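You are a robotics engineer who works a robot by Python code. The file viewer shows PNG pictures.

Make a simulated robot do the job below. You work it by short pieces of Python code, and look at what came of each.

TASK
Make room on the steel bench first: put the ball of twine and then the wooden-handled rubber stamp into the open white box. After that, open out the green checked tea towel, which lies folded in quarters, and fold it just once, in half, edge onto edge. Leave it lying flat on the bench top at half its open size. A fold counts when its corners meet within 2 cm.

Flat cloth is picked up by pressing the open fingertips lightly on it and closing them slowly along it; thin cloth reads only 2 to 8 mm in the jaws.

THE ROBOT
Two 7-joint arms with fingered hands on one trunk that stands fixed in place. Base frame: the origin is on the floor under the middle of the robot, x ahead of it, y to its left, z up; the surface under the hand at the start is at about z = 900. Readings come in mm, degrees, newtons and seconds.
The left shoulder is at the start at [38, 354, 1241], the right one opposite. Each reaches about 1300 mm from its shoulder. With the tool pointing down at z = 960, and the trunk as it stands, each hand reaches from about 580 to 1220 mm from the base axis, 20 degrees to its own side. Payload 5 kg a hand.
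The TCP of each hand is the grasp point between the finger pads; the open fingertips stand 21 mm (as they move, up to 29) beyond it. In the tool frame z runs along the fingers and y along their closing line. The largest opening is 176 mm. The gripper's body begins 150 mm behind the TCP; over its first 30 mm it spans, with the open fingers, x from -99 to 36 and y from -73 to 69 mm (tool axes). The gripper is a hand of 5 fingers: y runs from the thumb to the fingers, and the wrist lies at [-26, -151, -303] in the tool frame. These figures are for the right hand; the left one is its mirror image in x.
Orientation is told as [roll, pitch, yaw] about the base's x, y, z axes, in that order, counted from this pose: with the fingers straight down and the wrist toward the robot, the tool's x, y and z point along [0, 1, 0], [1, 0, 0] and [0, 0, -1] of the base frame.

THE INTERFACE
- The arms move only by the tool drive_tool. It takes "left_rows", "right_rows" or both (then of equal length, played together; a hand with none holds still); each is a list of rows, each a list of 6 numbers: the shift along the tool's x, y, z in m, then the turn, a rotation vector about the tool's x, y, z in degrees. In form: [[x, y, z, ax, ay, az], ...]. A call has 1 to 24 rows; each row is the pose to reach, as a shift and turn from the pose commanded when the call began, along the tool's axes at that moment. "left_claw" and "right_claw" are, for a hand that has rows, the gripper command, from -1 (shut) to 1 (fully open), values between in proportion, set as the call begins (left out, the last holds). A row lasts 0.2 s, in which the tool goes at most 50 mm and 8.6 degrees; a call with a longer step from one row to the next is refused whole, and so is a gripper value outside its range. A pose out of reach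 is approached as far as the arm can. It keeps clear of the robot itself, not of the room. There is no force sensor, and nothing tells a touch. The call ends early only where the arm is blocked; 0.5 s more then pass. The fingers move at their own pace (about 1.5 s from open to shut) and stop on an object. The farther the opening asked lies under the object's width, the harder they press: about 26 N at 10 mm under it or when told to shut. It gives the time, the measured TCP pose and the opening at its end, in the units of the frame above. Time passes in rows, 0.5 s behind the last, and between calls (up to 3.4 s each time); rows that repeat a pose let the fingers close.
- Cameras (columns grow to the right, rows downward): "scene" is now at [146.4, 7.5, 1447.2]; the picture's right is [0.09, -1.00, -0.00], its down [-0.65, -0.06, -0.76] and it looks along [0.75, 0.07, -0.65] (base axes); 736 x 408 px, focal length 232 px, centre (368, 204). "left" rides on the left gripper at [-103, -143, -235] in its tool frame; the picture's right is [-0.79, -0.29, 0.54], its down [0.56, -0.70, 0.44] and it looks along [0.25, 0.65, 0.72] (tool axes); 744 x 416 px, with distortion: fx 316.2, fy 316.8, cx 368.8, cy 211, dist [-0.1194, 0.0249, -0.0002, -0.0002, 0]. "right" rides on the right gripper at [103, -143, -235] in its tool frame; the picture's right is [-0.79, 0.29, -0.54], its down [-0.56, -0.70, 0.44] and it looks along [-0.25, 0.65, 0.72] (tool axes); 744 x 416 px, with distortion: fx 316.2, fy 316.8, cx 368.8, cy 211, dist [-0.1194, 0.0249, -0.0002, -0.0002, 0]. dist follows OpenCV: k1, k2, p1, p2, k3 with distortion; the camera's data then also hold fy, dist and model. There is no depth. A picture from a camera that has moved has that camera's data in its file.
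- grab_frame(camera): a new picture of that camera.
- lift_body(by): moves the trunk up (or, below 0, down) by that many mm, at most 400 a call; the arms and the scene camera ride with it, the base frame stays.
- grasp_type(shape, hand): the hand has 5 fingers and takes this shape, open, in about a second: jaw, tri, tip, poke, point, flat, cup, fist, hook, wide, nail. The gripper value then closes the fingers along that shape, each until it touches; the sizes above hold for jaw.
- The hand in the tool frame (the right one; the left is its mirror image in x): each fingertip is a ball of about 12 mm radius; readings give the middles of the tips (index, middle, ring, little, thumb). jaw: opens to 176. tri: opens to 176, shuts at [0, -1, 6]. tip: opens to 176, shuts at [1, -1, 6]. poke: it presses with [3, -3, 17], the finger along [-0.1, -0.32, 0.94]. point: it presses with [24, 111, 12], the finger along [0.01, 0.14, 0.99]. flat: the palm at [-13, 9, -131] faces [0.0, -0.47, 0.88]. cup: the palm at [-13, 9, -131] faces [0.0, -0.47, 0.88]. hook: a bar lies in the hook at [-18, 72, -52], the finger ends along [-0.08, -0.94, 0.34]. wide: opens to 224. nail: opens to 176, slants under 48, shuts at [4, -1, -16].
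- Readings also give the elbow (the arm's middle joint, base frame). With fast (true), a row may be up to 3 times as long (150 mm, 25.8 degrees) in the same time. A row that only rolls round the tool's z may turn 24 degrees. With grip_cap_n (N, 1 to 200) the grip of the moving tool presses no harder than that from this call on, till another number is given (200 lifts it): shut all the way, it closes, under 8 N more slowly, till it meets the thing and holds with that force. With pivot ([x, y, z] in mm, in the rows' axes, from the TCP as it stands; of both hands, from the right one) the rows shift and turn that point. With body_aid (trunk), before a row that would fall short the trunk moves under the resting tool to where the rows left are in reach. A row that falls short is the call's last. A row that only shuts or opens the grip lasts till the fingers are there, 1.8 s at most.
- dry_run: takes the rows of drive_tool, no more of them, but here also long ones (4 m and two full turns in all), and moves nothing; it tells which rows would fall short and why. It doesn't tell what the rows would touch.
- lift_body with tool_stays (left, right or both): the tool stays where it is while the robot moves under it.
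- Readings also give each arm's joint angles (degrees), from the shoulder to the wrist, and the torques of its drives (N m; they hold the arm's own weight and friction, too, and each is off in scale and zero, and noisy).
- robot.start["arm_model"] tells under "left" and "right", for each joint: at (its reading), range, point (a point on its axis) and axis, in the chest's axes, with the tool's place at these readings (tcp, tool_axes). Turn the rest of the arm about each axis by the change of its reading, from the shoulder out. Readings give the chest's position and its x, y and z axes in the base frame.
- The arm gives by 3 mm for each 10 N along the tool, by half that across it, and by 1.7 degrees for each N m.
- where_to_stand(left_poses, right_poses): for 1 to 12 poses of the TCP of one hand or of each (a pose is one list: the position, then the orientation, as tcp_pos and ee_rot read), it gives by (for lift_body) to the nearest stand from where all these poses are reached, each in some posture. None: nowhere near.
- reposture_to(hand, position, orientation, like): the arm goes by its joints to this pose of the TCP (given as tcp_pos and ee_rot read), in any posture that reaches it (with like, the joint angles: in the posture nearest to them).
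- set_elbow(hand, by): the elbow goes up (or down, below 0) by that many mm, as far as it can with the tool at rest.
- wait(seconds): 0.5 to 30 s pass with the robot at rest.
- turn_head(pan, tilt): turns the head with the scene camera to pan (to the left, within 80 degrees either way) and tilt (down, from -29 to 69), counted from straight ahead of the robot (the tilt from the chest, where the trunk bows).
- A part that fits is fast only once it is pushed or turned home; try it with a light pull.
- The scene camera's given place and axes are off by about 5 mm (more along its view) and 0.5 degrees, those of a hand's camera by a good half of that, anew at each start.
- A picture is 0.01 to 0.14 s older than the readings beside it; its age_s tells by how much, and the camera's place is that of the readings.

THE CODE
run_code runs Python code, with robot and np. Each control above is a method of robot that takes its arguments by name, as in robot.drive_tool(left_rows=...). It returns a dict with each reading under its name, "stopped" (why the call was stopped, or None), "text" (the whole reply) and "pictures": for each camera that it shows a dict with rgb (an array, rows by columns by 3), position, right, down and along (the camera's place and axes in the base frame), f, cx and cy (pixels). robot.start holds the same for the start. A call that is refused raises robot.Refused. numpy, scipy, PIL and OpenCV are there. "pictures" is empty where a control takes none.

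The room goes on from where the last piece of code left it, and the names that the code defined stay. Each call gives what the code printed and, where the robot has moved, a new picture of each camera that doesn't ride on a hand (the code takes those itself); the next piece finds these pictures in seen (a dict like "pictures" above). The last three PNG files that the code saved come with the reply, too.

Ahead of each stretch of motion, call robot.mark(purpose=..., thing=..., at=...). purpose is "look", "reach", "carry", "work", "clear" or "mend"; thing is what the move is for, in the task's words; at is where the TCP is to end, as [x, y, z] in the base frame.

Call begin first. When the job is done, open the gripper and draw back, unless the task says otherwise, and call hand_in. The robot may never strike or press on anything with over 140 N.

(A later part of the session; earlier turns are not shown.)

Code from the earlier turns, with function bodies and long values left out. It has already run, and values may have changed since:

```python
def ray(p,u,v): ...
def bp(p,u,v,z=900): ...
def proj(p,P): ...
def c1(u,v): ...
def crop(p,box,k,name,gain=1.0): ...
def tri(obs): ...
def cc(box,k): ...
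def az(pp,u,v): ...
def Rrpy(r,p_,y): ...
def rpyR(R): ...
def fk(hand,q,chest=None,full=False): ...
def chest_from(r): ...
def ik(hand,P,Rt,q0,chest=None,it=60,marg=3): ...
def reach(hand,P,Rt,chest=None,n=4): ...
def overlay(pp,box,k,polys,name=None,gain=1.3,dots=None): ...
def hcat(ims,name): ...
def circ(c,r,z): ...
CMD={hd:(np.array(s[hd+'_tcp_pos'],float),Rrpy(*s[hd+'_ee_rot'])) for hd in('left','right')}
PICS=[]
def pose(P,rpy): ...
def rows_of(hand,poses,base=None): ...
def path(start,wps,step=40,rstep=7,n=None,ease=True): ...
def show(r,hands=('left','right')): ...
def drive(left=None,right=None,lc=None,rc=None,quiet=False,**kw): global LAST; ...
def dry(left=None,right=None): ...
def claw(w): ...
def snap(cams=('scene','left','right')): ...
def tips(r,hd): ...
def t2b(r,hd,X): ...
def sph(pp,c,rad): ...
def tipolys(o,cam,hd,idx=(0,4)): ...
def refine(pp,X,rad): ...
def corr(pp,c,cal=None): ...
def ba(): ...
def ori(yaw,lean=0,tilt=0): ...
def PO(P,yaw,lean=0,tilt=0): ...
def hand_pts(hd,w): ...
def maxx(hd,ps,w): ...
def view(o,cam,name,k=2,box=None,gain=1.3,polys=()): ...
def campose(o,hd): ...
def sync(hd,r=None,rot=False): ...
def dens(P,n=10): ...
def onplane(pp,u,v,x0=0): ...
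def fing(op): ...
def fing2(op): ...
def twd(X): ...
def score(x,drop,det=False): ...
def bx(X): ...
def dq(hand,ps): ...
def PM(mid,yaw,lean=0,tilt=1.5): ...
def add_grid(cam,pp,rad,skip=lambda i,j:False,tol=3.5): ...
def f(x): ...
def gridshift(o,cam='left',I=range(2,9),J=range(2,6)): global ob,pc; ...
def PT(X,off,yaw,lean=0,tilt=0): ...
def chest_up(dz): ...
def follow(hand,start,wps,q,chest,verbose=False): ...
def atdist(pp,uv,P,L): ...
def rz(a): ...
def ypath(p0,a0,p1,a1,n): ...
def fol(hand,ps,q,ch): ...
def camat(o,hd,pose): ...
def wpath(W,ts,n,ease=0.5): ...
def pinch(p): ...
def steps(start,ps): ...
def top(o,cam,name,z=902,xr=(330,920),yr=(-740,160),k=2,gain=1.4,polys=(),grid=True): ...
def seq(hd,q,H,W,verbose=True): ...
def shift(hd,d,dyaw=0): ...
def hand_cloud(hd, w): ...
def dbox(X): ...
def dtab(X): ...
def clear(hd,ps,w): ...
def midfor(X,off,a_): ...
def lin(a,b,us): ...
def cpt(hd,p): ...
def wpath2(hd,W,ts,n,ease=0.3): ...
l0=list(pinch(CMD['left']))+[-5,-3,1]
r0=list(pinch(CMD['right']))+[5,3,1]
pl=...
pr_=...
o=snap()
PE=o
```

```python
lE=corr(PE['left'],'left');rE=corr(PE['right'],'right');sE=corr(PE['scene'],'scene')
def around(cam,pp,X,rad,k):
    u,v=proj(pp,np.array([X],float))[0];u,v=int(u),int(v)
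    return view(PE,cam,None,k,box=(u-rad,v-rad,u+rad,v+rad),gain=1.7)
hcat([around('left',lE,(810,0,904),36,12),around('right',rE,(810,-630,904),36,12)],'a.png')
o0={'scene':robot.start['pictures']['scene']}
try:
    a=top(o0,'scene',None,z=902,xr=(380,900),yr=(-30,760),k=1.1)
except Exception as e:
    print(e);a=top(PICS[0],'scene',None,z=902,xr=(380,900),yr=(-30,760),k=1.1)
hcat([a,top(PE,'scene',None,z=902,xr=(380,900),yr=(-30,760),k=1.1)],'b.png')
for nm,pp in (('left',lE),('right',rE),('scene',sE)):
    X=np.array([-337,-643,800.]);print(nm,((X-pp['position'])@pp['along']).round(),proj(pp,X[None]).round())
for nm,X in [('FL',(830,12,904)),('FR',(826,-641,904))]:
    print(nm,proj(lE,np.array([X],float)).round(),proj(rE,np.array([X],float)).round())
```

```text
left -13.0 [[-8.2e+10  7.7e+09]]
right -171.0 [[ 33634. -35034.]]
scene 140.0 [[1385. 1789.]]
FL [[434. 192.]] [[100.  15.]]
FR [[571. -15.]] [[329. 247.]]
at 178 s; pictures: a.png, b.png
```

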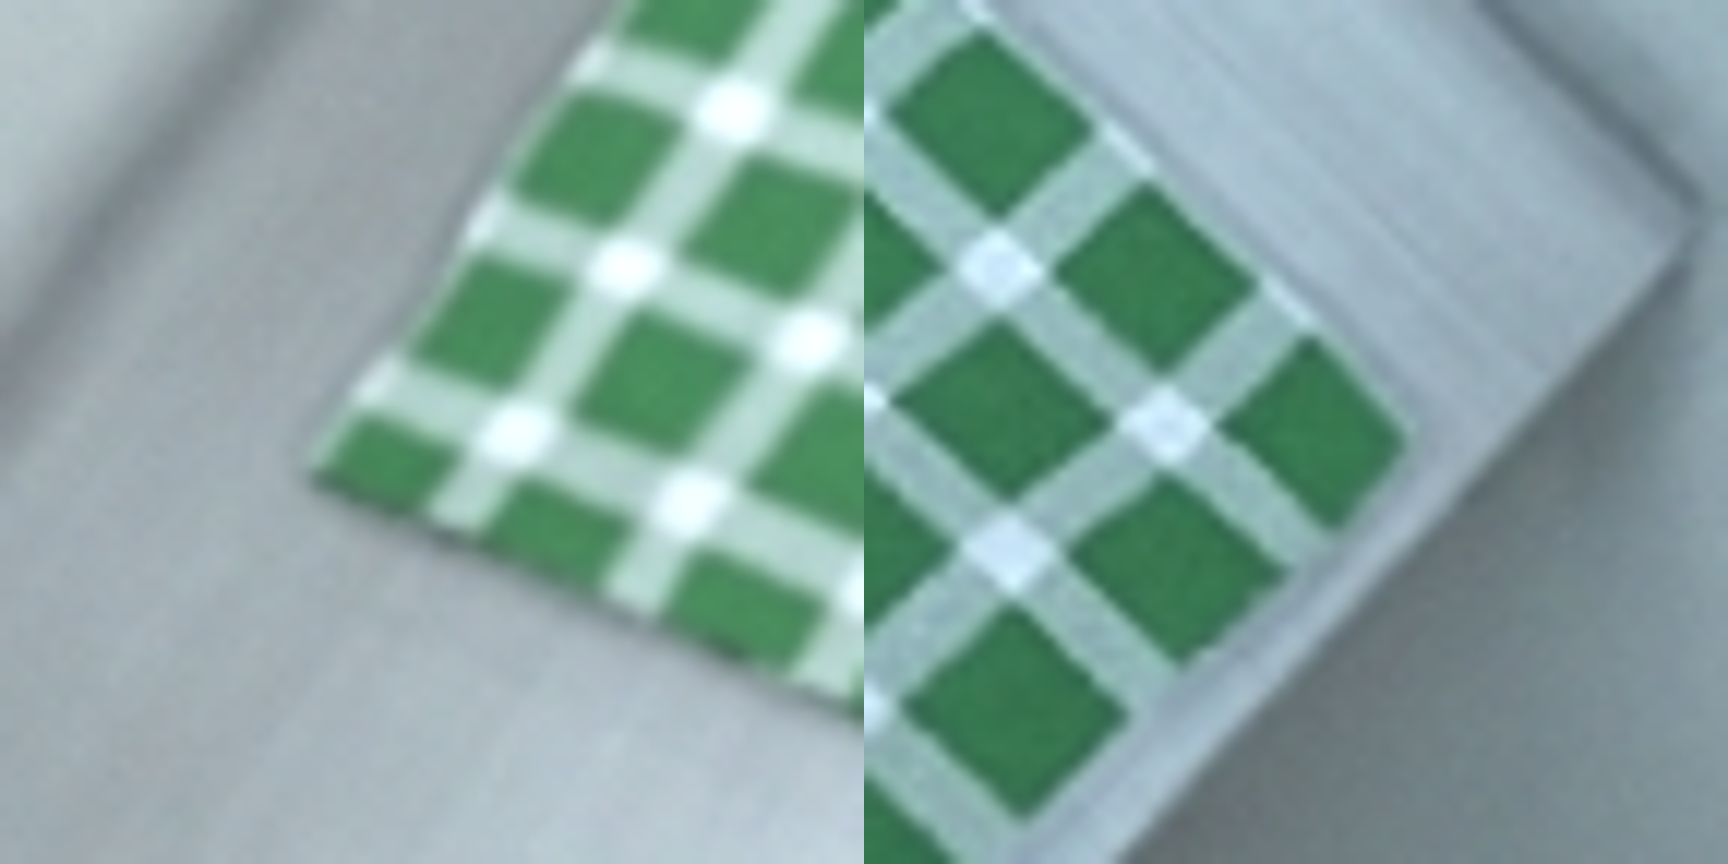

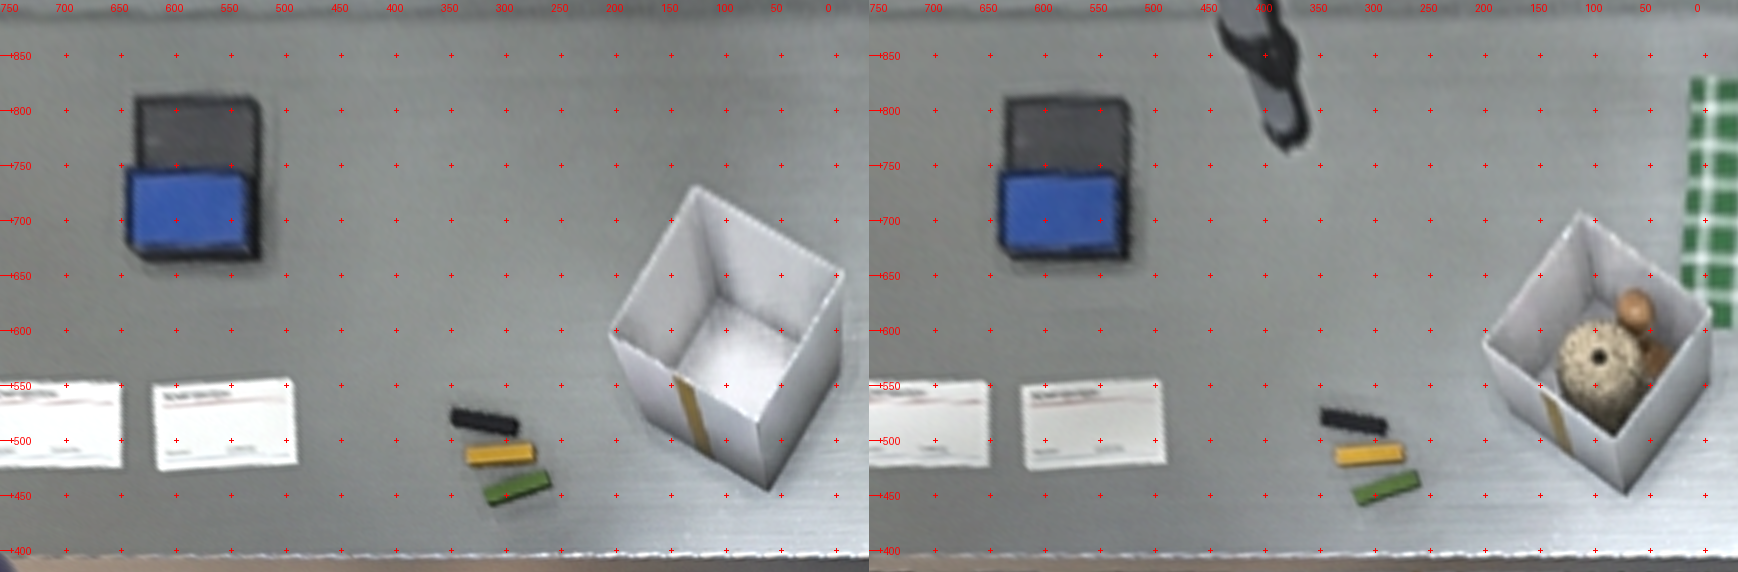

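Request:
hand_in()

```text
Handed in.
```

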